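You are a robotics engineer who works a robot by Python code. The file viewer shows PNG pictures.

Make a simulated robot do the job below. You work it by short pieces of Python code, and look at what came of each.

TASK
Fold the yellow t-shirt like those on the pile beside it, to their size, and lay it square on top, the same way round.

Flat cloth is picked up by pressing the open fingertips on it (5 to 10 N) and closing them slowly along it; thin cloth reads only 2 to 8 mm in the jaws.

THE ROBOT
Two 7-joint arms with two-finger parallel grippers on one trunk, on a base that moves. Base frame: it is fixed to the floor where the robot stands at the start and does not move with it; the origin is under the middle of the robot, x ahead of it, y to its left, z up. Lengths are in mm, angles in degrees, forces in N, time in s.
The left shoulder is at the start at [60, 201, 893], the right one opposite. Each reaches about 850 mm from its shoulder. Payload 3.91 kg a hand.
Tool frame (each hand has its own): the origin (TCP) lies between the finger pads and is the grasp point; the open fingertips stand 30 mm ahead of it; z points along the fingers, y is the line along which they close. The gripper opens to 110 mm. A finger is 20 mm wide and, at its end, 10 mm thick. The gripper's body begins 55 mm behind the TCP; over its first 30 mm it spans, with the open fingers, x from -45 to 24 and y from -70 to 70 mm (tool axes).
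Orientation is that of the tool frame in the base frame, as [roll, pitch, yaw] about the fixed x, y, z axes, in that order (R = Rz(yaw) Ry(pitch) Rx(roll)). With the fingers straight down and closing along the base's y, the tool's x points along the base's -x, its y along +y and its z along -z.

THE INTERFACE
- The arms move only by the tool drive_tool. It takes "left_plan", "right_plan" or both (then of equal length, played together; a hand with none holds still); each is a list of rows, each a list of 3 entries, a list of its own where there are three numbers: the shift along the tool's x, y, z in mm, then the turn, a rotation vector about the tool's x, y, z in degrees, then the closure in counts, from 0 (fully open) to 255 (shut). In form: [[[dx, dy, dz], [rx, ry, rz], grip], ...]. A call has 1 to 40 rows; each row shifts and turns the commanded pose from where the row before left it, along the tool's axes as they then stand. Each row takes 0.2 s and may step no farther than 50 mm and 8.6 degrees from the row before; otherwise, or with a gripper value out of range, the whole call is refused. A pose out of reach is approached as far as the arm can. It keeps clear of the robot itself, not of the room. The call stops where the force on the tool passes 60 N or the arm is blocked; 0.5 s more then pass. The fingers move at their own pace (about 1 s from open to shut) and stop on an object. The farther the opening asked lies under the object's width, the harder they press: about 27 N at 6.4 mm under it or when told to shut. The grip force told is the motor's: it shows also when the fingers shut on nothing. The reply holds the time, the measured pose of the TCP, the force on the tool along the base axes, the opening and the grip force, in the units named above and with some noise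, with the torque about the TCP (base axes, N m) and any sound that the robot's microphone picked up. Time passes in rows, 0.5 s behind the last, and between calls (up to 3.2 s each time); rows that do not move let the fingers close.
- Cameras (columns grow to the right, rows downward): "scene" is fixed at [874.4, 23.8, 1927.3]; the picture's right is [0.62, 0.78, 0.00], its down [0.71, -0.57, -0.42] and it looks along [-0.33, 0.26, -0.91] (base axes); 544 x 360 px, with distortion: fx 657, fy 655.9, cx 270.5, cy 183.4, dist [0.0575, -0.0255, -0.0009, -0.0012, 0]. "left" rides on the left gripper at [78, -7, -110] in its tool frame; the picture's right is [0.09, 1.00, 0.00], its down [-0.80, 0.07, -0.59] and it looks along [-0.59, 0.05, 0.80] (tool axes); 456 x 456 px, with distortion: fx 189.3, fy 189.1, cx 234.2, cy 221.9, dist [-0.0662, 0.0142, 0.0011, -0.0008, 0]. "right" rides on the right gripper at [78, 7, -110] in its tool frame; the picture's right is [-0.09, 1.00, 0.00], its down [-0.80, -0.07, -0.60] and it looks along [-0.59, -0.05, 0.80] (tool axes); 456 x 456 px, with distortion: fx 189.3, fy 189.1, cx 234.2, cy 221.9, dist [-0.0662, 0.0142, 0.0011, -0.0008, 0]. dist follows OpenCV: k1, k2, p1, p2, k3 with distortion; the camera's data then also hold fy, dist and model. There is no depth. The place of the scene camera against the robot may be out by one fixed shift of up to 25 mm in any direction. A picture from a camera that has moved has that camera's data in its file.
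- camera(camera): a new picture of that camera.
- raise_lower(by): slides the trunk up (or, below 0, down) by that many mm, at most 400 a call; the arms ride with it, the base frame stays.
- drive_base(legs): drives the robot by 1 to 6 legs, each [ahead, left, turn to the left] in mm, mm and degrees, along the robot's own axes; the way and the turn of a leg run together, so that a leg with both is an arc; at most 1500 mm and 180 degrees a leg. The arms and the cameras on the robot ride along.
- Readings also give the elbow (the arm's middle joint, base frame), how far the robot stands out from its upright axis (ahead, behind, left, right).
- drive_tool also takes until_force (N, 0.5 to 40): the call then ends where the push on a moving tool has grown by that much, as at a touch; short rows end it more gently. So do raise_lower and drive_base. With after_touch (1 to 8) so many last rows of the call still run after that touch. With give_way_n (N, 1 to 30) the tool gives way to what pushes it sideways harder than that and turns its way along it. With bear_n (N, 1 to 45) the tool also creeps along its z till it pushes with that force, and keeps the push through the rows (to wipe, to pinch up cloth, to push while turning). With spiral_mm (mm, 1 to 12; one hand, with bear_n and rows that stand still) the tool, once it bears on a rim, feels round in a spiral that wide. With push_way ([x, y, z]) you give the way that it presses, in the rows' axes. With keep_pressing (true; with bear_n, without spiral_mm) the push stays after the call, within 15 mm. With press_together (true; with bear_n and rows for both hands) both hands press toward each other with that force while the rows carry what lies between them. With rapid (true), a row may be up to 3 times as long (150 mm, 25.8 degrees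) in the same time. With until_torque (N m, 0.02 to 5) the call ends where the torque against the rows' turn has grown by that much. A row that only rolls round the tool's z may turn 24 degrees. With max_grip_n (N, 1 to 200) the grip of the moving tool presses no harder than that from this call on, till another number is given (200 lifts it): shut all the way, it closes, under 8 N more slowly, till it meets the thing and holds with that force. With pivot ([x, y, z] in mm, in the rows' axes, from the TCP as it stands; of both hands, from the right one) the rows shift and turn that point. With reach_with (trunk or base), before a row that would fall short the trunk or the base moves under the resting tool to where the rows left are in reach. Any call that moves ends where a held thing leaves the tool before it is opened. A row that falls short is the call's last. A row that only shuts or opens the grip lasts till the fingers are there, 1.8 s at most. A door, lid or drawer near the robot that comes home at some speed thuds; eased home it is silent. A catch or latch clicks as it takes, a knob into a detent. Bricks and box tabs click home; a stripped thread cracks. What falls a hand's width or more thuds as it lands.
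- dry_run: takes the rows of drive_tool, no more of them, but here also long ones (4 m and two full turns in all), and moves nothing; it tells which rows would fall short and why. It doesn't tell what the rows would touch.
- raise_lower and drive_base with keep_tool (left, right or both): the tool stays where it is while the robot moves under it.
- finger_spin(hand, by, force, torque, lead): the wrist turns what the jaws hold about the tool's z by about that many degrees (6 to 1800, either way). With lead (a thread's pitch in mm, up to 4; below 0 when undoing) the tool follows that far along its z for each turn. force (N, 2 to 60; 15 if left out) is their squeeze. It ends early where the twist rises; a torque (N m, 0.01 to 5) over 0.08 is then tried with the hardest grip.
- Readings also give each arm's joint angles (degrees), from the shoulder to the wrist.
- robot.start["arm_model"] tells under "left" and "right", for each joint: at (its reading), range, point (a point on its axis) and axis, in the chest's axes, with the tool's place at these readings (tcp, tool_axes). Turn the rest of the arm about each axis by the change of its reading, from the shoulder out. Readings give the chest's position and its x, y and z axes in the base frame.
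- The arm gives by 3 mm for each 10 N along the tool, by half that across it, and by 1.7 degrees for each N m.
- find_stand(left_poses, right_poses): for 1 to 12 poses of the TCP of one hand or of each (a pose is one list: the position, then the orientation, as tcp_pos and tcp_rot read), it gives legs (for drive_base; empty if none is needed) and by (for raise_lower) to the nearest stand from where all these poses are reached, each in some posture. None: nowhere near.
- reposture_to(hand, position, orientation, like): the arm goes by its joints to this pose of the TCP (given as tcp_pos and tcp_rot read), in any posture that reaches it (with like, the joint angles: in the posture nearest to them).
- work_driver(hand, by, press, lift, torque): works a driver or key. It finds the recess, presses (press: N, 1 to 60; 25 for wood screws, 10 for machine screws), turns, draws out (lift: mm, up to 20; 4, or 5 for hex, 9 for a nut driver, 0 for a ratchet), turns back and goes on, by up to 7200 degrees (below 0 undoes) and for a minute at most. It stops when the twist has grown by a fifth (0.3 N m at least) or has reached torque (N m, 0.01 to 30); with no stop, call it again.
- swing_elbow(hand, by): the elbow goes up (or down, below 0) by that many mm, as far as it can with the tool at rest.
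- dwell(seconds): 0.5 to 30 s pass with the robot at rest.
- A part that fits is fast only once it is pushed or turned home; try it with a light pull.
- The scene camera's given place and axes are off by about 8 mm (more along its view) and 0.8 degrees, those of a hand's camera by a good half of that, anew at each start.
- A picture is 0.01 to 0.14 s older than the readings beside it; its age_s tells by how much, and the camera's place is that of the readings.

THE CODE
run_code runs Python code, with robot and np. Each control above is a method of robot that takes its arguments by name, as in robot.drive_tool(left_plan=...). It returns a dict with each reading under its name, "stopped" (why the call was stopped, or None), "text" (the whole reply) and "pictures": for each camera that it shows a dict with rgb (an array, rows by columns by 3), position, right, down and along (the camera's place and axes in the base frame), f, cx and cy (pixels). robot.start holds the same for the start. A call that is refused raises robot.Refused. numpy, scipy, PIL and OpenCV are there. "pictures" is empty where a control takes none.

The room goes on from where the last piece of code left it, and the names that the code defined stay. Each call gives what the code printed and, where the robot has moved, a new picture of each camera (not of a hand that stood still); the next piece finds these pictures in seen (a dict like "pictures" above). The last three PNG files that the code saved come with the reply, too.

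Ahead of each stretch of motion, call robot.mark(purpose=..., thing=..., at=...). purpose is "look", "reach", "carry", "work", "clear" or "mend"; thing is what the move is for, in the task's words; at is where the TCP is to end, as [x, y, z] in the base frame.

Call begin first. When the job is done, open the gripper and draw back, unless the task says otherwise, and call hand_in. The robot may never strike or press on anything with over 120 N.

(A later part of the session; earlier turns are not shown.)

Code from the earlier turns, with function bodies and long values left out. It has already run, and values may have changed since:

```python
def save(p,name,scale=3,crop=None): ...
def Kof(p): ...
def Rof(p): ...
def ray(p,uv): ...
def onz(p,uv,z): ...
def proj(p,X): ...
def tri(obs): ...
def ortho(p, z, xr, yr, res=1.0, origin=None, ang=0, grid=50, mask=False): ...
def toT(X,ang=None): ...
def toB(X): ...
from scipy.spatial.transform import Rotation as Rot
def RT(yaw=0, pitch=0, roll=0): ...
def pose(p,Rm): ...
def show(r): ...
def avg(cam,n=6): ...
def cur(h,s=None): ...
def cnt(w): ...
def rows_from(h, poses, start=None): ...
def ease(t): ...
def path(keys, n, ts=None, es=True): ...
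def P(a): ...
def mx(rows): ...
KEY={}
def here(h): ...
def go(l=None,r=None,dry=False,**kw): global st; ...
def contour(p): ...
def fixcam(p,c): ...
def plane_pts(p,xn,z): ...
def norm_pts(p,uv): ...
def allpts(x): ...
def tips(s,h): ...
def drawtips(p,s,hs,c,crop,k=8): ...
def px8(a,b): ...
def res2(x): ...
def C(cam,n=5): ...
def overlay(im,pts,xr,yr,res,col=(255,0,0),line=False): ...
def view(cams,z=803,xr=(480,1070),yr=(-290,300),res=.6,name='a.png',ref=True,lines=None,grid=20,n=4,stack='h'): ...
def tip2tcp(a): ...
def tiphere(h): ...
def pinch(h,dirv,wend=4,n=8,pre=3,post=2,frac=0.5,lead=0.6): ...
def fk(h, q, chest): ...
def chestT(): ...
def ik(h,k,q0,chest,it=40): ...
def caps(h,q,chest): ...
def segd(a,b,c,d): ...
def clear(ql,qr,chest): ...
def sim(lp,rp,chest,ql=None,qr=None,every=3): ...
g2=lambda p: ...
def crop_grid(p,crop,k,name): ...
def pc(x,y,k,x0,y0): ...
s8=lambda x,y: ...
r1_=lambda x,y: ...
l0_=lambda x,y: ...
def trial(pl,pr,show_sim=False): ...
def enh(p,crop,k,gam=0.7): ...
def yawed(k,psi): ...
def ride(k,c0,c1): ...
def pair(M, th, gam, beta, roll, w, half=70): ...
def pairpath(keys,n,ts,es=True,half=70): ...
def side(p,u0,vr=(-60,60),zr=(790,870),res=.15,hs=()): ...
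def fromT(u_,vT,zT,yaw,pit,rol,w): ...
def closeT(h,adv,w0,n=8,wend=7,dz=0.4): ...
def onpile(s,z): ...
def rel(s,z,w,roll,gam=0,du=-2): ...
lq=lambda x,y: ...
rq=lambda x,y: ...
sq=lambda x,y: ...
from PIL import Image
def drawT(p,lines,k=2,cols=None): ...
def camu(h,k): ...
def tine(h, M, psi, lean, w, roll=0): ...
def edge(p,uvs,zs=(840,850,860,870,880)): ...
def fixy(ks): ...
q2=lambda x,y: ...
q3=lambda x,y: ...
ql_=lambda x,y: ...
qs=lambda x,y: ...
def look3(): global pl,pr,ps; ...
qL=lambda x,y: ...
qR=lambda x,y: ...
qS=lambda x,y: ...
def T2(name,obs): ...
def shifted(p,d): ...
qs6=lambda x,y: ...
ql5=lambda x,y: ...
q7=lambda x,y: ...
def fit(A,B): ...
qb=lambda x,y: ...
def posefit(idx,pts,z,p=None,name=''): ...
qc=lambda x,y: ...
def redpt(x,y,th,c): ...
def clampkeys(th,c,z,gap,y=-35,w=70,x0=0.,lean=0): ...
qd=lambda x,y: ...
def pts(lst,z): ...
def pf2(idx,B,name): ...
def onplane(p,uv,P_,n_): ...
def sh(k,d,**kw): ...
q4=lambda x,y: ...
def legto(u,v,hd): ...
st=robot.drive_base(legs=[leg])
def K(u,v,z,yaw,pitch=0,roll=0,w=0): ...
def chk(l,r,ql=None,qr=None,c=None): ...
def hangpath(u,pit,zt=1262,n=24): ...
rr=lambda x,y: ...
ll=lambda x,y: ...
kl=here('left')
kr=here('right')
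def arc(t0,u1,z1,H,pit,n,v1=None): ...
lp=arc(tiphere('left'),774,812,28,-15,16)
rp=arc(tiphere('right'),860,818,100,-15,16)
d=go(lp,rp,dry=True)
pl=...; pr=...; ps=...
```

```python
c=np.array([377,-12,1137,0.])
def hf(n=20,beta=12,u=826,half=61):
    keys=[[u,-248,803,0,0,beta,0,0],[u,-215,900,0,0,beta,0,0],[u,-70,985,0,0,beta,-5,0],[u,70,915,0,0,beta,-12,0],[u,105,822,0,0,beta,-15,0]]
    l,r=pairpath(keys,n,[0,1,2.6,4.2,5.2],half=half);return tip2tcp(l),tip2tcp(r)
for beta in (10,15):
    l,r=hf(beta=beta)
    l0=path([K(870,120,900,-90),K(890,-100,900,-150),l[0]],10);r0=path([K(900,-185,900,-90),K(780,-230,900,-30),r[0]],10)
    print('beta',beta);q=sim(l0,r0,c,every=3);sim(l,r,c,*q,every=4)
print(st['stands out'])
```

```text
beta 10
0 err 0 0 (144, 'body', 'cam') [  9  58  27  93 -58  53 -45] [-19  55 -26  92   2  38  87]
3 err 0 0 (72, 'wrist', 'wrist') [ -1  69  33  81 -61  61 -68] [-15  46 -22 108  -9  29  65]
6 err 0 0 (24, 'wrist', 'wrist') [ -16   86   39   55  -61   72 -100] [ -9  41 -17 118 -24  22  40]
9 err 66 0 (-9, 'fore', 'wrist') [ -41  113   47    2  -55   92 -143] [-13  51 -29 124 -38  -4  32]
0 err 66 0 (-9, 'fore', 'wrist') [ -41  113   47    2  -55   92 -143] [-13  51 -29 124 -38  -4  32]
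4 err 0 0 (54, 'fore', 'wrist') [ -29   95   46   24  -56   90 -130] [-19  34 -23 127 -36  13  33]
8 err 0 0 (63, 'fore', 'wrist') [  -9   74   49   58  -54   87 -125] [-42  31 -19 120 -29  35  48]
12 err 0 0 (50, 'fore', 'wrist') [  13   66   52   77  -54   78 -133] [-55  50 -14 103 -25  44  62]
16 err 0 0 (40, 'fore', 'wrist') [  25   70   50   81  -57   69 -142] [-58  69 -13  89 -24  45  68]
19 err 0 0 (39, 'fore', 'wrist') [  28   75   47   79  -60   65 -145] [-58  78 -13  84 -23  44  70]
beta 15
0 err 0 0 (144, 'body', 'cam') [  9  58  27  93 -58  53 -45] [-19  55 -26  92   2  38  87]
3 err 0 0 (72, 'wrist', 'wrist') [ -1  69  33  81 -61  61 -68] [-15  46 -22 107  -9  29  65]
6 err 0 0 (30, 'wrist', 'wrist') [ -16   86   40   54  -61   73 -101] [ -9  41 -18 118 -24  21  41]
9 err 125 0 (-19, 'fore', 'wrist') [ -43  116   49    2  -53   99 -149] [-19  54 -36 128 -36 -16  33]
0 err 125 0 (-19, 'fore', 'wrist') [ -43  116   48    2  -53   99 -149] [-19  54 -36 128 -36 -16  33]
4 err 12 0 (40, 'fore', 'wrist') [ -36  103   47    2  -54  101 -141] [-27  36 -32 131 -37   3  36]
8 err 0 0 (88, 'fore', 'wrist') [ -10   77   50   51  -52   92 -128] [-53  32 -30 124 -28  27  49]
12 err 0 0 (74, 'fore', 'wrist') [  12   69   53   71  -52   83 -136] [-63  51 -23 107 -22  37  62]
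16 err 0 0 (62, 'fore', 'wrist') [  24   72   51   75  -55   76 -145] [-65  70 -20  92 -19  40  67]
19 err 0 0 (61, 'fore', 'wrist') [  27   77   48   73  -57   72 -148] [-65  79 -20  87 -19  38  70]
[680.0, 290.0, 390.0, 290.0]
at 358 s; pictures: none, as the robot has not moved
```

```python
def legclear(ub,vb,hd):
    out=[]
    for lg in ((497,-292),(505,563)):
        d=Rot.from_euler('z',-hd,degrees=True).apply([lg[0]-ub,lg[1]-vb,0])[:2]
        q=np.abs(d)-np.array([150,130]);out.append(round(np.linalg.norm(np.maximum(q,0))+min(q.max(),0)-100-25))
    return out
def hf2(n=20,bl=5,br=20,u=826,half=61,swap=False):
    base=[[u,-248,803,0],[u,-215,900,0],[u,-70,985,-5],[u,70,915,-12],[u,105,822,-15]]
    far=[K(a+half,b,z,(0 if swap else -180),-bl,r) for a,b,z,r in base];near=[K(a-half,b,z,0,br,r) for a,b,z,r in base]
    f,nn=[tip2tcp(path(x,n,[0,1,2.6,4.2,5.2])) for x in (far,near)]
    return (nn,f) if swap else (f,nn)
for c,kw in (((377,25,1137,-20),dict(bl=8,br=15)),((377,10,1137,-14),dict(bl=3,br=20)),((340,-12,1137,0),dict(bl=15,br=15,swap=True)),((290,-12,1137,0),dict(bl=12,br=18,swap=True))):
    c=np.array(c,float);l,r=hf2(**kw)
    l0=path([K(870,120,900,-90),K(860,-80,900,.5*(l[0,3]-90)),l[0]],10);r0=path([K(900,-185,900,-90),K(830,-230,900,-30),r[0]],10)
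    print('base',c,kw,'leg',legclear(c[0],c[1],c[3]));q=sim(l0,r0,c,every=0);sim(l,r,c,*q,every=5)
```

```text
base [ 377.   25. 1137.  -20.] {'bl': 8, 'br': 15} leg [20, 294]
0 err 0 0 (82, 'body', 'body') [  -9   93   43   39  -60   77 -117] [-21  57 -20 113 -39   0  27]
5 err 0 0 (82, 'body', 'body') [  -3   77   45   57  -57   81 -112] [-29  41 -13 117 -35  18  30]
10 err 0 0 (79, 'wrist', 'wrist') [  23   55   53   87  -53   74 -117] [-56  45 -12 107 -30  37  50]
15 err 0 0 (56, 'upper', 'wrist') [  47   55   53   99  -56   60 -131] [-69  69 -11  88 -28  42  63]
19 err 0 0 (47, 'upper', 'fore') [  52   62   48   97  -62   53 -136] [-70  82 -11  80 -28  40  66]
base [ 377.   10. 1137.  -14.] {'bl': 3, 'br': 20} leg [15, 313]
0 err 0 0 (82, 'body', 'body') [ -15   94   41   41  -63   74 -115] [-27  59 -33 121 -37 -16  33]
5 err 0 0 (81, 'wrist', 'wrist') [  -9   77   44   58  -60   78 -111] [-37  39 -27 125 -37   5  37]
10 err 0 0 (78, 'wrist', 'wrist') [  17   56   51   88  -56   71 -116] [-66  44 -24 113 -27  29  54]
15 err 0 0 (59, 'upper', 'wrist') [  41   55   51   99  -60   56 -130] [-75  69 -20  93 -23  36  65]
19 err 0 0 (36, 'upper', 'fore') [  46   63   46   98  -66   49 -133] [-75  82 -20  85 -22  35  69]
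base [ 340.  -12. 1137.    0.] {'bl': 15, 'br': 15, 'swap': True} leg [25, 320]
0 err 0 0 (31, 'fore', 'upper') [-51  84   1  68 -39  41  81] [  5  68  -3  62 -20  65   8]
5 err 0 0 (19, 'wrist', 'fore') [-49  65   2  82 -38  45  77] [ -3  59  -1  65 -19  74  13]
10 err 0 0 (26, 'wrist', 'fore') [-34  39   1 110 -40  32  68] [-21  67  -1  50 -17  88  29]
15 err 0 0 (31, 'wrist', 'fore') [-15  40  -8 123 -50   6  58] [-30 100  -2   4 -18 106  34]
19 err 0 121 (-19, 'body', 'fore') [-15  54 -20 121 -51 -13  56] [-30 117  -3   2 -19 113  32]
base [ 290.  -12. 1137.    0.] {'bl': 12, 'br': 18, 'swap': True} leg [35, 325]
0 err 0 0 (20, 'wrist', 'fore') [-47  87   1  60 -42  44  78] [  5  74  -3  48 -19  70   5]
5 err 0 0 (-2, 'wrist', 'fore') [-45  68   2  75 -41  46  75] [ -3  65  -2  51 -18  78  10]
10 err 0 0 (3, 'wrist', 'fore') [-30  42   2 103 -43  33  66] [-21  75  -2  32 -18  94  24]
15 err 0 145 (-56, 'body', 'fore') [-11  43  -5 115 -51   8  57] [-28 112  -5   2 -19 115  26]
19 err 0 177 (-36, 'body', 'fore') [-11  55 -15 113 -52  -8  56] [-26 118  -9   2 -18 115  26]
at 358 s; pictures: none, as the robot has not moved
```

```python
c0=chestT();c1=np.array([373,31,c0[2],-20.])
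print([legclear(c0[0]+(c1[0]-c0[0])*f,c0[1]+(c1[1]-c0[1])*f,-20*f) for f in (0,.25,.5,.75,1)])
HL=K(887,-236,872,-180,-8,0,42);HR=K(765,-248,872,0,15,0,42)
hl,hr=ride(HL,c1,c0),ride(HR,c1,c0);print(hl.round(),hr.round())
k0=tiphere('left');k0[6]=0;r0=tiphere('right');r0[6]=0
L=[k0,K(777,123,813,-90,-12,0,20),K(795,123,813,-90,-6,0,22),K(811,122,814,-90,-2,0,22),K(816,115,850,-95,0,0,26),K(850,30,895,-125,-3,0,38),hl]
R=[r0,K(860,-185,819,-90,-12,0,22),K(872,-185,820,-90,-6,0,30),K(888,-185,823,-90,-2,0,30),K(884,-187,860,-85,0,0,34),K(815,-185,890,-35,7,0,40),hr]
ts=[0,3,5,7,9.5,15,21]
lp,rp=tip2tcp(path(L,22,ts,es=False)),tip2tcp(path(R,22,ts,es=False))
q=sim(lp,rp,c0,every=3)
l,r=hf2(bl=8,br=15);sim(l,r,c1,*q,every=10)
d=go(lp,rp,dry=True)
```

```text
[[36, 324], [31, 323], [28, 320], [27, 309], [27, 290]]
[ 865.  -84.  872. -160.   -8.   -3.   42.] [ 755. -138.  872.   21.   14.    5.   42.]
0 err 0 0 (168, 'wrist', 'cam') [ 13  69  26  80 -50  64 -52] [ -9  76 -23  55   3  67  91]
3 err 0 0 (170, 'body', 'cam') [ 13  67  26  83 -53  59 -49] [-11  73 -24  61   3  59  91]
6 err 0 0 (168, 'body', 'cam') [ 11  66  24  84 -58  53 -46] [-11  71 -24  63   3  51  91]
9 err 0 0 (157, 'body', 'cam') [ 11  62  26  86 -58  54 -49] [-13  65 -24  69   1  49  87]
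12 err 0 0 (127, 'wrist', 'wrist') [  7  64  31  79 -56  62 -63] [-14  56 -20  82  -6  41  70]
15 err 0 0 (82, 'body', 'body') [  1  70  35  67 -55  71 -81] [-14  49 -16  96 -17  31  49]
18 err 0 0 (62, 'body', 'body') [ -4  77  38  56 -56  76 -97] [-14  46 -13 106 -27  22  34]
21 err 0 0 (82, 'body', 'body') [ -10   87   41   41  -56   80 -116] [-17  46 -13 114 -39  11  24]
0 err 0 0 (82, 'body', 'body') [ -11   94   40   35  -57   77 -119] [-19  57 -19 112 -40   1  27]
10 err 0 0 (79, 'wrist', 'wrist') [  21   54   50   85  -50   73 -118] [-54  45 -11 107 -32  37  50]
19 err 0 0 (52, 'upper', 'fore') [  49   61   44   96  -59   51 -137] [-69  82 -10  81 -30  40  67]
max step {'left_plan': (np.float64(21.2), np.float64(6.0)), 'right_plan': (np.float64(17.6), np.float64(10.6))}
every row is in reach
at 361 s; pictures: scene
```

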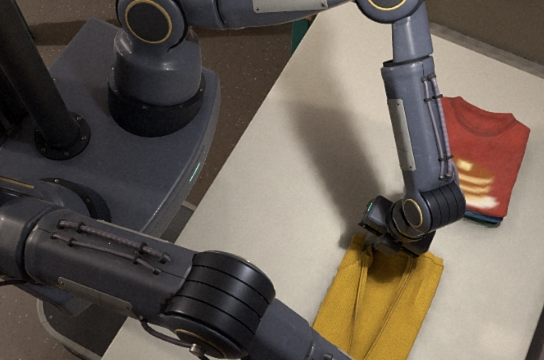

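```python
L=[k0,K(777,123,813,-90,-12,0,20),K(795,123,813,-90,-6,0,22),K(811,122,814,-90,-2,0,22),K(816,115,850,-95,0,0,26),K(830,80,885,-106,-1,0,32)]
R=[r0,K(860,-185,819,-90,-12,0,22),K(872,-185,820,-90,-6,0,30),K(888,-185,823,-90,-2,0,30),K(884,-187,860,-85,0,0,34),K(858,-187,885,-70,3,0,38)]
ts=[0,3,5,7,9.5,12]
lp,rp=tip2tcp(path(L,12,ts,es=False)),tip2tcp(path(R,12,ts,es=False))
robot.mark(purpose='clear',thing='yellow t-shirt, near flap',at=list(toB(rp[-1,:3])))
go(lp,rp)
pl=C('left',8); pr=C('right',8); ps=C('scene',8)
view([pr,ps,pl],z=808,xr=(700,960),yr=(-320,200),res=.6,name='a.png',ref=False,stack='v')
Image.fromarray(np.hstack([enh(pl,(120,60,400,260),3,0.7),enh(pr,(90,40,370,240),3,0.8)])).save('l.png')
```

```text
max step {'left_plan': (np.float64(24.1), np.float64(5.3)), 'right_plan': (np.float64(18.6), np.float64(7.6))}
left T [829.9  78.3 915.3] rot [-178.9, 0.2, 96.9] F [-1.1, -0.1, -0.1] w 31.9 g 0.0 q [7.3, 62.6, 31.6, 80.3, -56.3, 62.4, -59.4]
right T [ 857.1 -186.9  915.4] rot [177.0, 0.9, 133.4] F [0.2, 0.0, 0.4] w 38.1 g 0.0 q [-15.3, 56.5, -21.6, 80.4, -3.2, 42.8, 75.0]
stopped None t 364.4 base [270.6, 103.4, 23.5] chest [270.9, 104.2, 1137.0] trunk [-581.0, 9.0]
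["left joints allow a turn about the tool's z of: [120.0, -300.0]", "right joints allow a turn about the tool's z of: [130.0, -280.0]"]
at 364 s; pictures: scene, right, left, a.png, l.png
```

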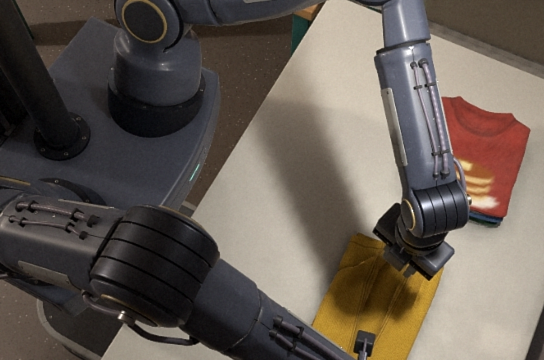

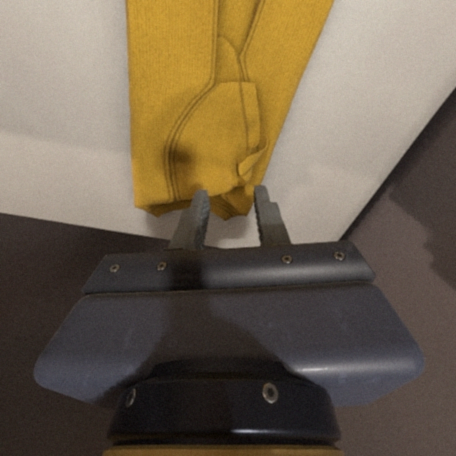

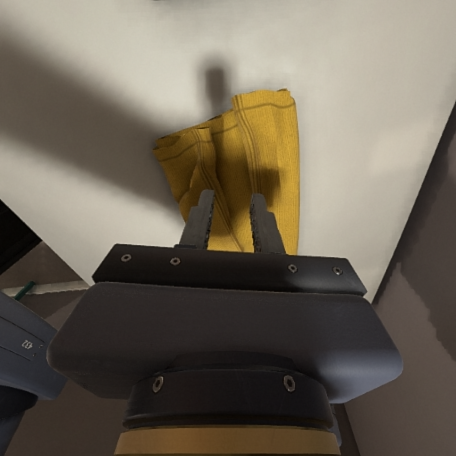

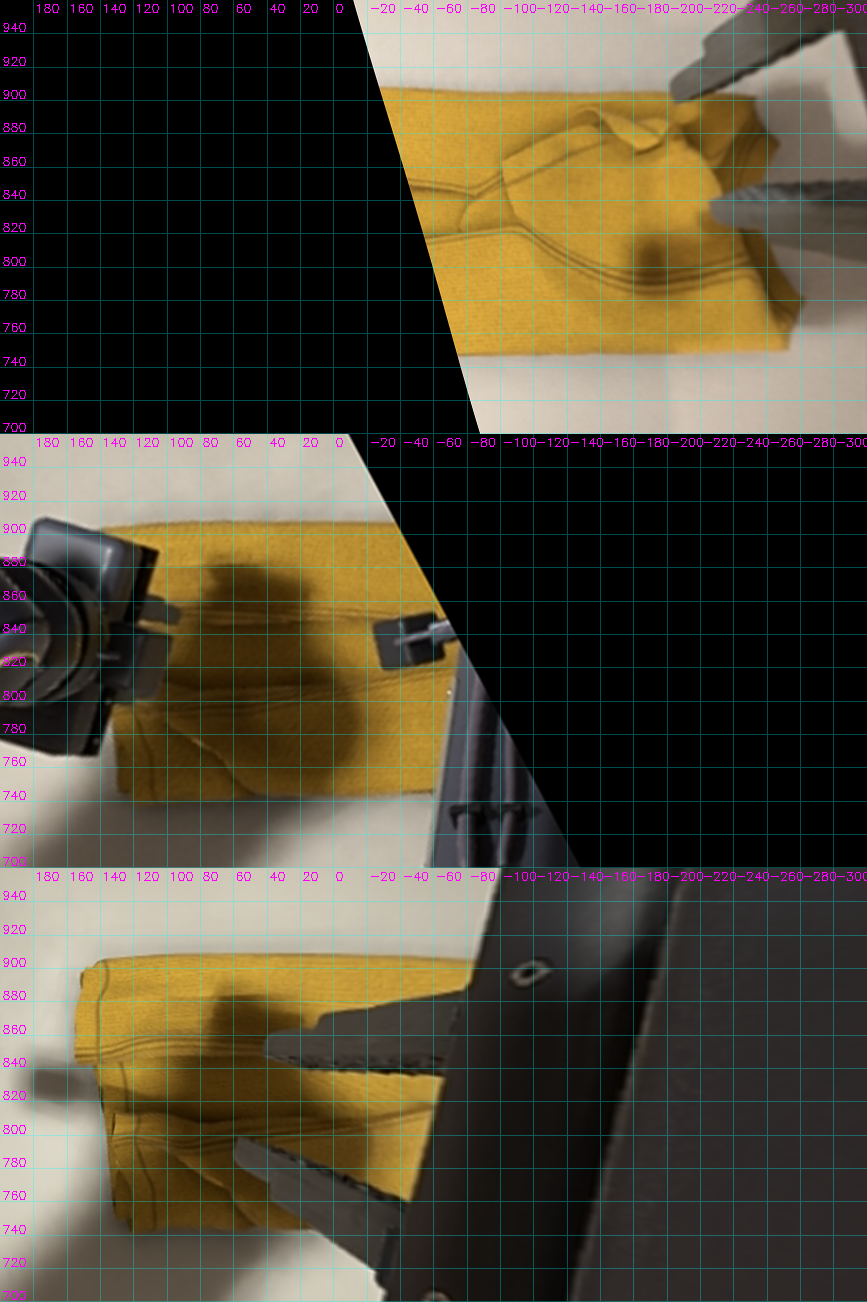

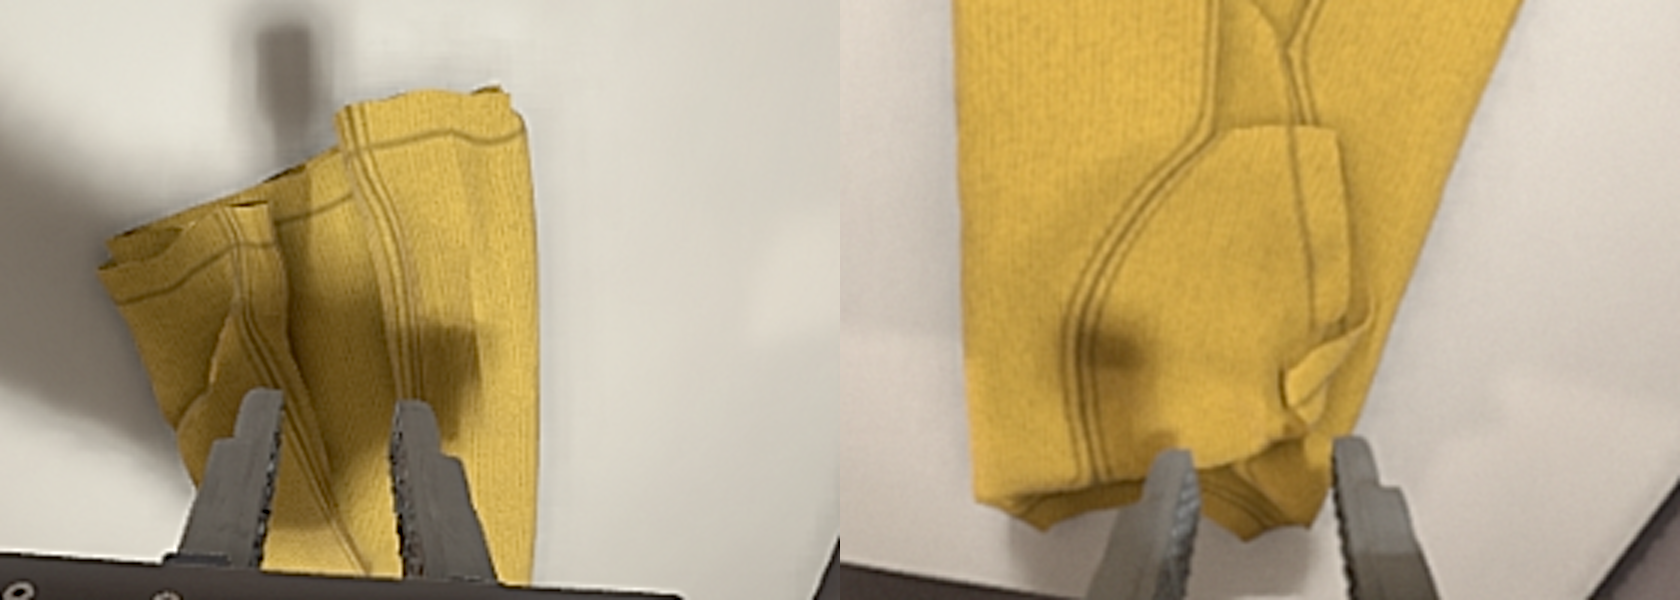

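```python
c0=chestT();c1=np.array([373,31,c0[2],-20.])
HL=K(888,-234,868,-180,-8,0,42);HR=K(766,-252,868,0,15,0,42)
hl,hr=ride(HL,c1,c0),ride(HR,c1,c0)
k0=tiphere('left');r0=tiphere('right')
lp=tip2tcp(path([k0,K(855,5,890,-130,-4,0,38),hl],15,[0,1,2],es=False));rp=tip2tcp(path([r0,K(800,-178,885,-25,9,2,40),hr],15,[0,1,2],es=False))
sim(lp,rp,c0,every=3)
robot.mark(purpose='reach',thing='yellow t-shirt, both shoulders',at=list(toB([888,-234,898])))
go(lp,rp)
c0=chestT();leg=legto(373,31,-20);print(leg)
st=robot.drive_base(legs=[leg]);c1=chestT();print(c1)
for h in KEY: KEY[h]=ride(KEY[h],c0,c1)
show(st);print(KEY)
pl=C('left',8); pr=C('right',8); ps=C('scene',8)
view([pl,pr],z=808,xr=(700,960),yr=(-320,-100),res=.35,name='a.png',ref=False)
```

```text
0 err 0 0 (119, 'wrist', 'wrist') [  6  64  32  78 -56  64 -62] [-15  55 -21  83  -5  41  71]
3 err 0 0 (97, 'wrist', 'wrist') [  3  68  34  71 -56  68 -72] [-14  51 -17  92 -11  33  58]
6 err 0 0 (73, 'body', 'body') [  0  73  36  64 -56  72 -82] [-13  48 -14 100 -18  27  46]
9 err 0 0 (63, 'body', 'body') [ -4  77  38  57 -56  76 -94] [-12  46 -12 106 -25  21  36]
12 err 0 0 (70, 'body', 'body') [  -7   83   40   48  -56   78 -107] [-14  46 -12 111 -33  15  28]
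14 err 0 0 (82, 'body', 'body') [ -10   87   41   42  -56   80 -116] [-16  47 -13 114 -39  10  23]
max step {'left_plan': (np.float64(13.1), np.float64(4.4)), 'right_plan': (np.float64(9.2), np.float64(6.1))}
left T [869.6 -81.1 897.3] rot [-179.9, 8.1, 43.5] F [-0.8, 0.4, 0.5] w 40.9 g 0.0 q [-10.2, 86.3, 39.8, 41.8, -54.7, 79.4, -116.7]
right T [ 748.7 -144.5  896.8] rot [-180.0, 14.8, -136.6] F [0.0, 0.1, 0.3] w 40.9 g 0.1 q [-16.6, 46.6, -13.7, 113.8, -37.9, 10.4, 22.3]
stopped None t 367.8 base [270.6, 103.4, 23.5] chest [271.0, 103.8, 1137.1] trunk [-581.0, 9.0]
["left joints allow a turn about the tool's z of: [50.0, -300.0]", "right joints allow a turn about the tool's z of: [250.0, -220.0]"]
[75.30951340160624, 57.08910605787085, -20.2]
[ 373.84635244   31.49531342 1137.          -19.9       ]
left T [ 895.1 -231.4  897.1] rot [-179.9, 8.1, 23.6] F [-0.5, 0.9, 0.1] w 40.9 g 0.1 q [-10.1, 86.3, 39.8, 41.9, -54.7, 79.3, -116.6]
right T [ 760.  -249.9  897. ] rot [179.9, 14.7, -156.8] F [0.2, 0.0, 0.1] w 40.9 g 0.0 q [-16.4, 46.6, -13.6, 113.7, -37.7, 10.6, 22.3]
stopped None t 369.6 base [329.0, 176.9, 3.4] chest [330.9, 176.8, 1137.0] trunk [-581.0, 9.0]
{'left': array([ 893.68544427, -232.23881315,  897.60804206, -179.89901724,   -7.99998774,   -0.01405408,   42.        ]), 'right': array([ 759.7772998 , -250.4725546 ,  896.87777479,    0.10352761,   14.99997662,    0.0267949 ,   42.        ])}
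at 370 s; pictures: scene, right, left, a.png
```

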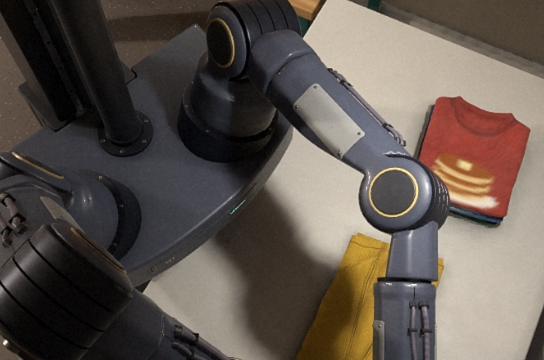

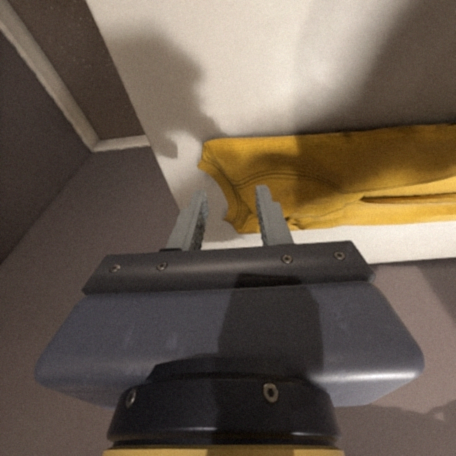

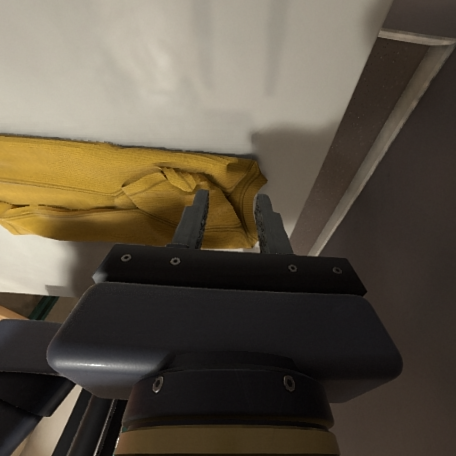

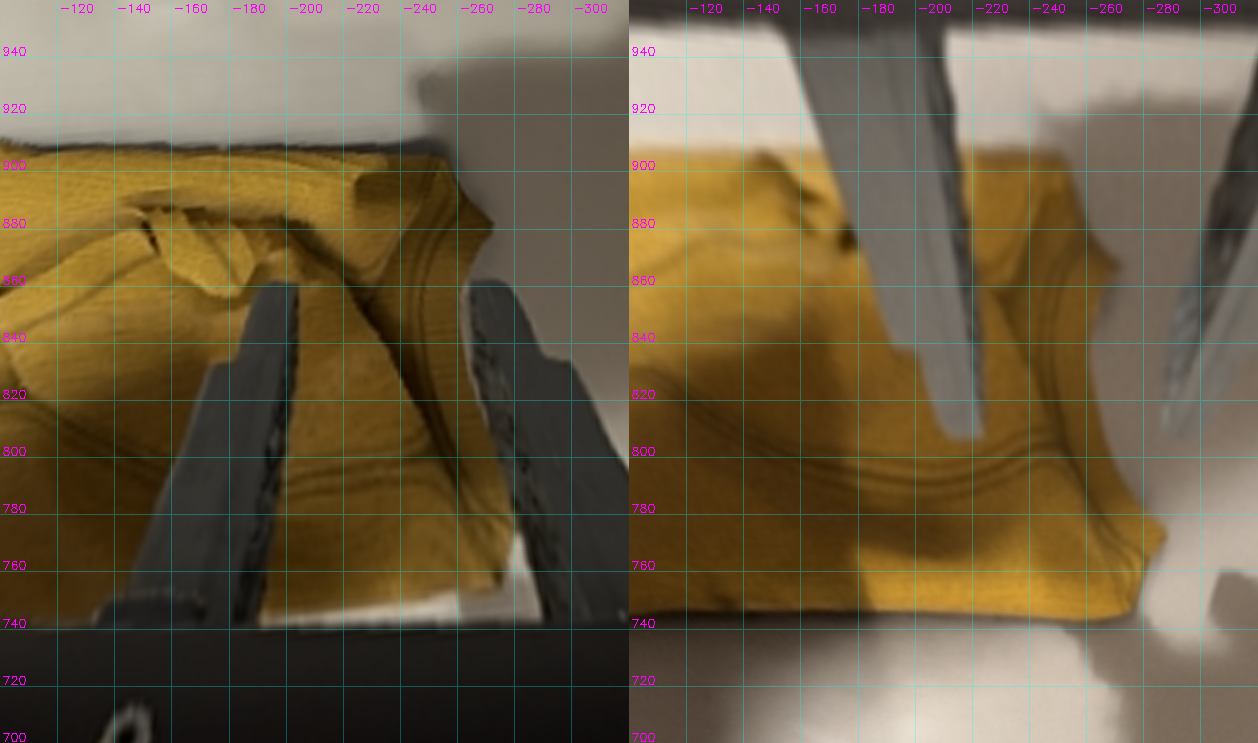

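```python
lp=tip2tcp(path([tiphere('left'),K(888,-240,811,-180,-8,0,44)],5));rp=tip2tcp(path([tiphere('right'),K(766,-258,811,0,13,0,44)],5))
go(lp,rp)
pl=C('left',6); pr=C('right',6)
a=np.hstack([enh(pl,(140,120,330,260),4,0.6),enh(pr,(140,120,330,260),4,0.6)])
lp=pinch('left',[0,1],n=8,pre=4,post=3,frac=.15);rp=pinch('right',[0,1],n=8,pre=4,post=3,frac=.15)
go(lp,rp,bear_n=7)
pl=C('left',6); pr=C('right',6)
Image.fromarray(np.vstack([a,np.hstack([enh(pl,(140,120,330,260),4,0.6),enh(pr,(140,120,330,260),4,0.6)])])).save('l.png')
```

```text
max step {'left_plan': (np.float64(14.7), np.float64(0.2)), 'right_plan': (np.float64(14.8), np.float64(0.5))}
left T [ 892.1 -240.   840.8] rot [-179.8, 8.2, 23.6] F [-0.4, 1.2, 0.1] w 44.0 g 0.0 q [-11.1, 93.3, 38.0, 36.3, -55.2, 75.9, -118.6]
right T [ 759.  -258.5  840.2] rot [180.0, 12.9, -156.7] F [0.3, 0.1, 0.3] w 44.0 g 0.0 q [-14.5, 56.2, -16.1, 110.0, -38.1, 5.3, 22.3]
stopped None t 371.0 base [328.9, 176.9, 3.4] chest [330.8, 176.8, 1137.1] trunk [-581.0, 9.0]
["left joints allow a turn about the tool's z of: [50.0, -300.0]", "right joints allow a turn about the tool's z of: [260.0, -230.0]"]
max step {'left_plan': (np.float64(1.3), np.float64(0.4)), 'right_plan': (np.float64(1.3), np.float64(0.1))}
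left T [ 891.  -234.2  835. ] rot [179.7, 7.7, 23.1] F [0.1, 0.5, 8.5] w 7.6 g 8.5 q [-9.8, 92.5, 37.2, 39.2, -55.4, 73.8, -118.2]
right T [ 760.9 -252.5  834.9] rot [180.0, 13.5, -156.4] F [0.3, 0.3, 7.0] w 4.8 g 6.3 q [-15.9, 57.7, -17.2, 109.8, -37.7, 3.5, 22.9]
stopped None t 379.4 base [328.9, 176.9, 3.4] chest [329.9, 176.9, 1137.1] trunk [-581.0, 9.0]
["left joints allow a turn about the tool's z of: [50.0, -310.0]", "right joints allow a turn about the tool's z of: [260.0, -230.0]"]
at 379 s; pictures: scene, right, left, l.png
```

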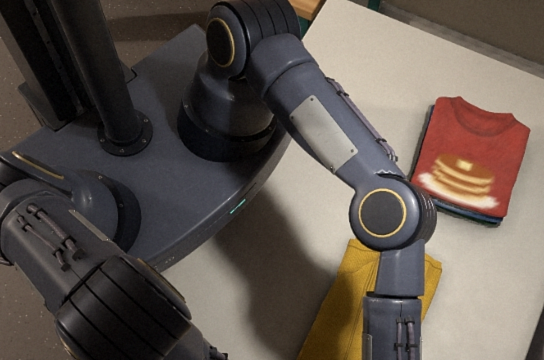

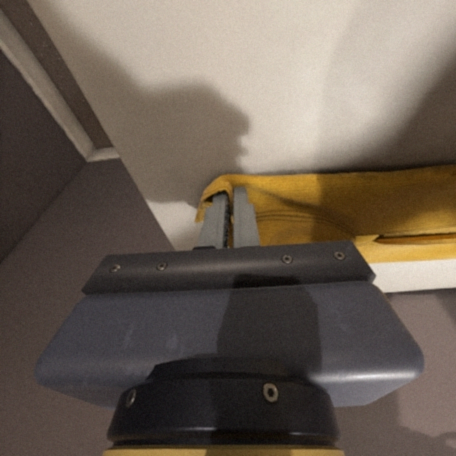

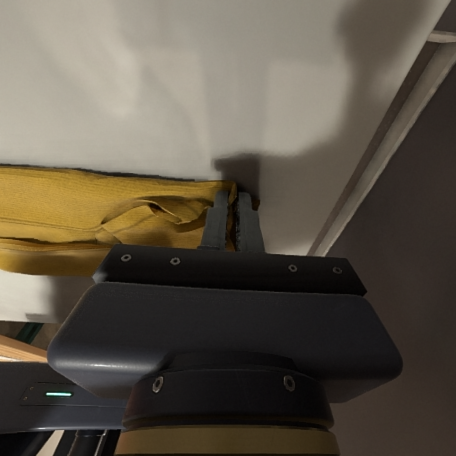

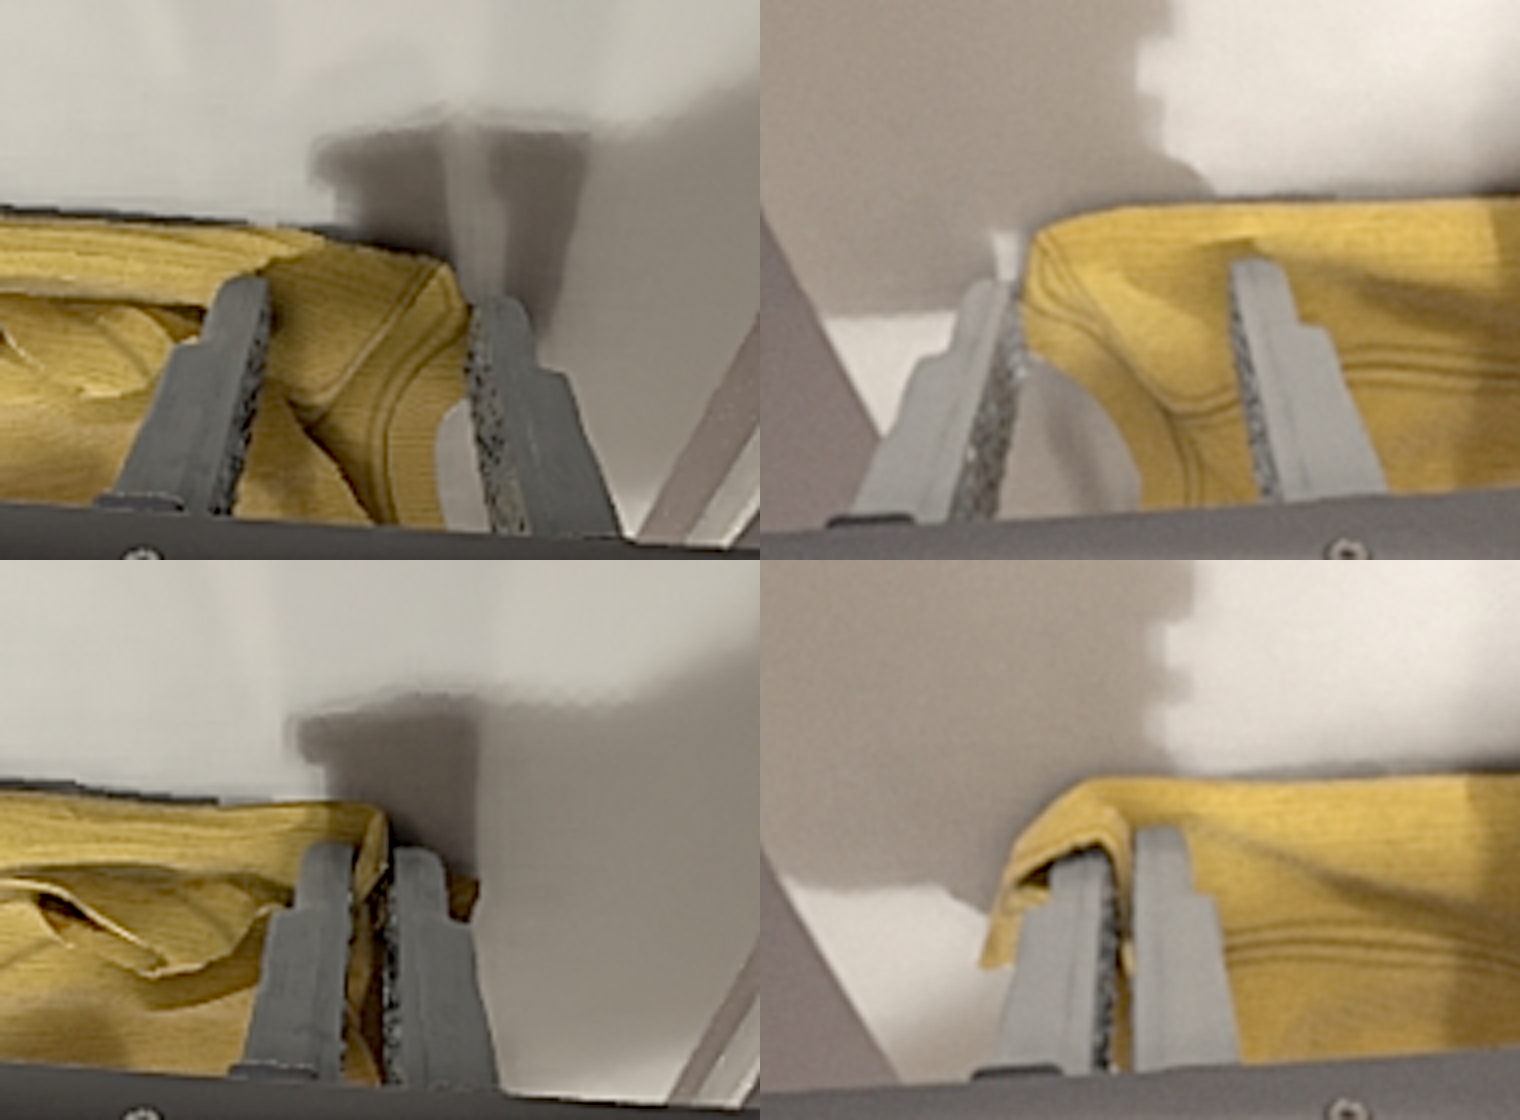

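```python
k0=tiphere('left');r0=tiphere('right');k0[6]=r0[6]=0;print(k0,r0)
L=[k0,k0,K(888,-222,850,-180,-8,0),K(888,-170,925,-180,-8,-3),K(888,-70,968,-180,-8,-6)]
R=[r0,r0,K(766,-240,850,0,14,0),K(766,-187,925,0,14,-3),K(766,-86,968,0,14,-6)]
ts=[0,1.5,4.5,8,13]
lp,rp=tip2tcp(path(L,13,ts,es=False)),tip2tcp(path(R,13,ts,es=False))
robot.mark(purpose='work',thing='yellow t-shirt, fold it in half',at=list(toB([888,115,850])))
go(lp,rp)
pl=C('left',6); pr=C('right',6); ps=C('scene',6)
Image.fromarray(np.hstack([enh(pl,(0,60,330,280),2.8,0.6),enh(pr,(126,60,456,280),2.8,0.6)])).save('l.png')
```

```text
[ 886.83785788 -234.23926468  805.29195794 -180.           -8.            0.            0.        ] [ 767.64385064 -252.45754795  805.66889806    0.           13.            0.            0.        ]
max step {'left_plan': (np.float64(29.6), np.float64(1.1)), 'right_plan': (np.float64(29.8), np.float64(1.1))}
left T [892.5 -65.7 994.1] rot [173.9, 8.2, 22.4] F [-0.7, 0.9, 0.1] w 6.2 g 4.4 q [14.1, 56.8, 44.7, 81.4, -48.6, 71.4, -117.7]
right T [760.7 -82.  994. ] rot [-174.0, 13.6, -155.5] F [0.0, 0.0, 0.0] w 2.5 g 26.7 q [-50.7, 43.3, -15.2, 109.9, -29.0, 32.3, 41.6]
stopped None t 382.6 base [328.9, 176.9, 3.4] chest [330.2, 177.7, 1136.9] trunk [-581.0, 9.0]
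["left joints allow a turn about the tool's z of: [60.0, -350.0]", "right joints allow a turn about the tool's z of: [210.0, -240.0]"]
at 385 s; pictures: scene, right, left, l.png
```

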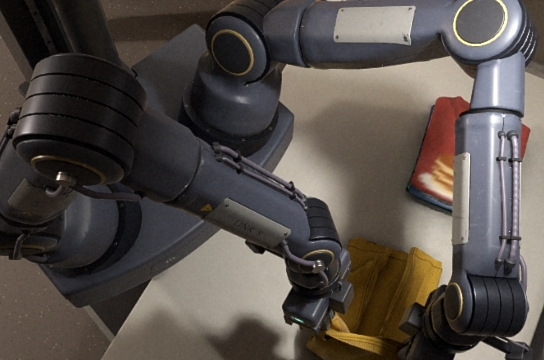

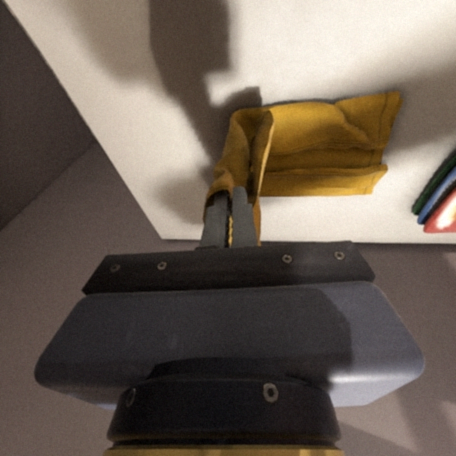

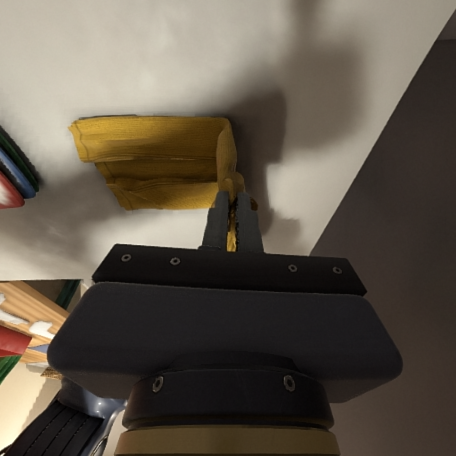

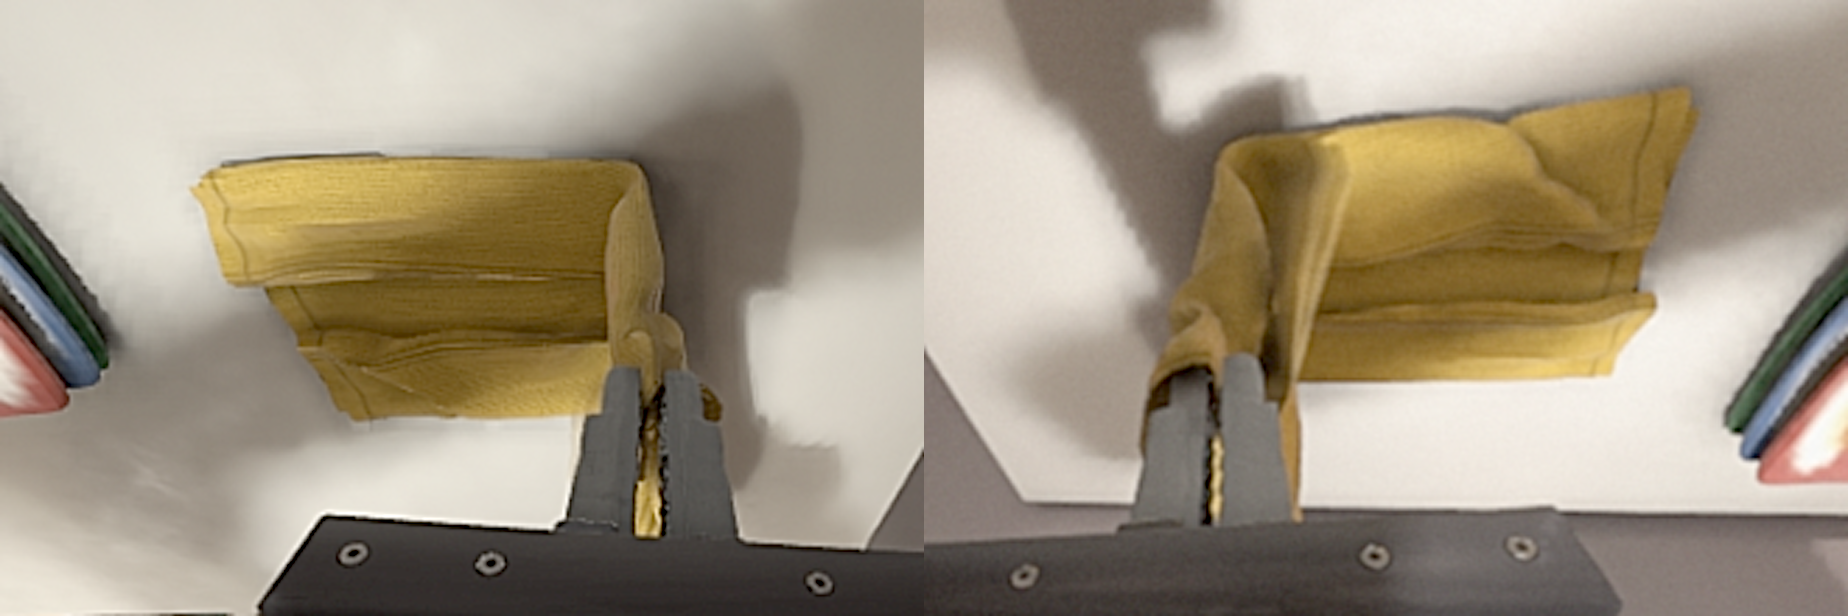

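```python
pl=C('left',12); pr=C('right',12); ps=C('scene',12)
Image.fromarray(enh(pr,(180,80,340,260),6,0.55)).save('r.png')
Image.fromarray(enh(pl,(150,90,300,260),6,0.55)).save('l.png')
Image.fromarray(enh(ps,(290,220,470,360),6,0.55)).save('s.png')
print(st['text'])
```

```text
time_s: 382.6
left_tcp_pos: [845.7, 292.7, 994.1]
left_tcp_rot: [173.9, 8.2, 22.4]
left_contact_force: [-0.7, 0.9, 0.1]
left_wrist_torque: [-0.12, -0.08, 0.02]
left_grip_width: 6.2
left_grasp_force: 4.4
left_joint angles: [14.1, 56.8, 44.7, 81.4, -48.6, 71.4, -117.7]
left_elbow: [641.9, 526.0, 1287.0]
right_tcp_pos: [731.1, 225.6, 994.0]
right_tcp_rot: [-174.0, 13.6, -155.5]
right_contact_force: [0.0, 0.0, 0.0]
right_wrist_torque: [0.02, 0.0, 0.01]
right_grip_width: 2.5
right_grasp_force: 26.7
right_joint angles: [-50.7, 43.3, -15.2, 109.9, -29.0, 32.3, 41.6]
right_elbow: [541.0, 72.0, 1430.0]
left joints allow a turn about the tool's z of: [60.0, -350.0]
right joints allow a turn about the tool's z of: [210.0, -240.0]
trunk travel left (down, up): [-581.0, 9.0]
robot x, y, heading: [328.9, 176.9, 3.4]
stands out: [630.0, 290.0, 410.0, 300.0]
chest position: [330.2, 177.7, 1136.9]
chest axes: [[0.9983, 0.0589, -0.0023], [-0.0589, 0.9983, -0.0004], [0.0023, 0.0006, 1.0]]
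at 385 s; pictures: r.png, l.png, s.png
```

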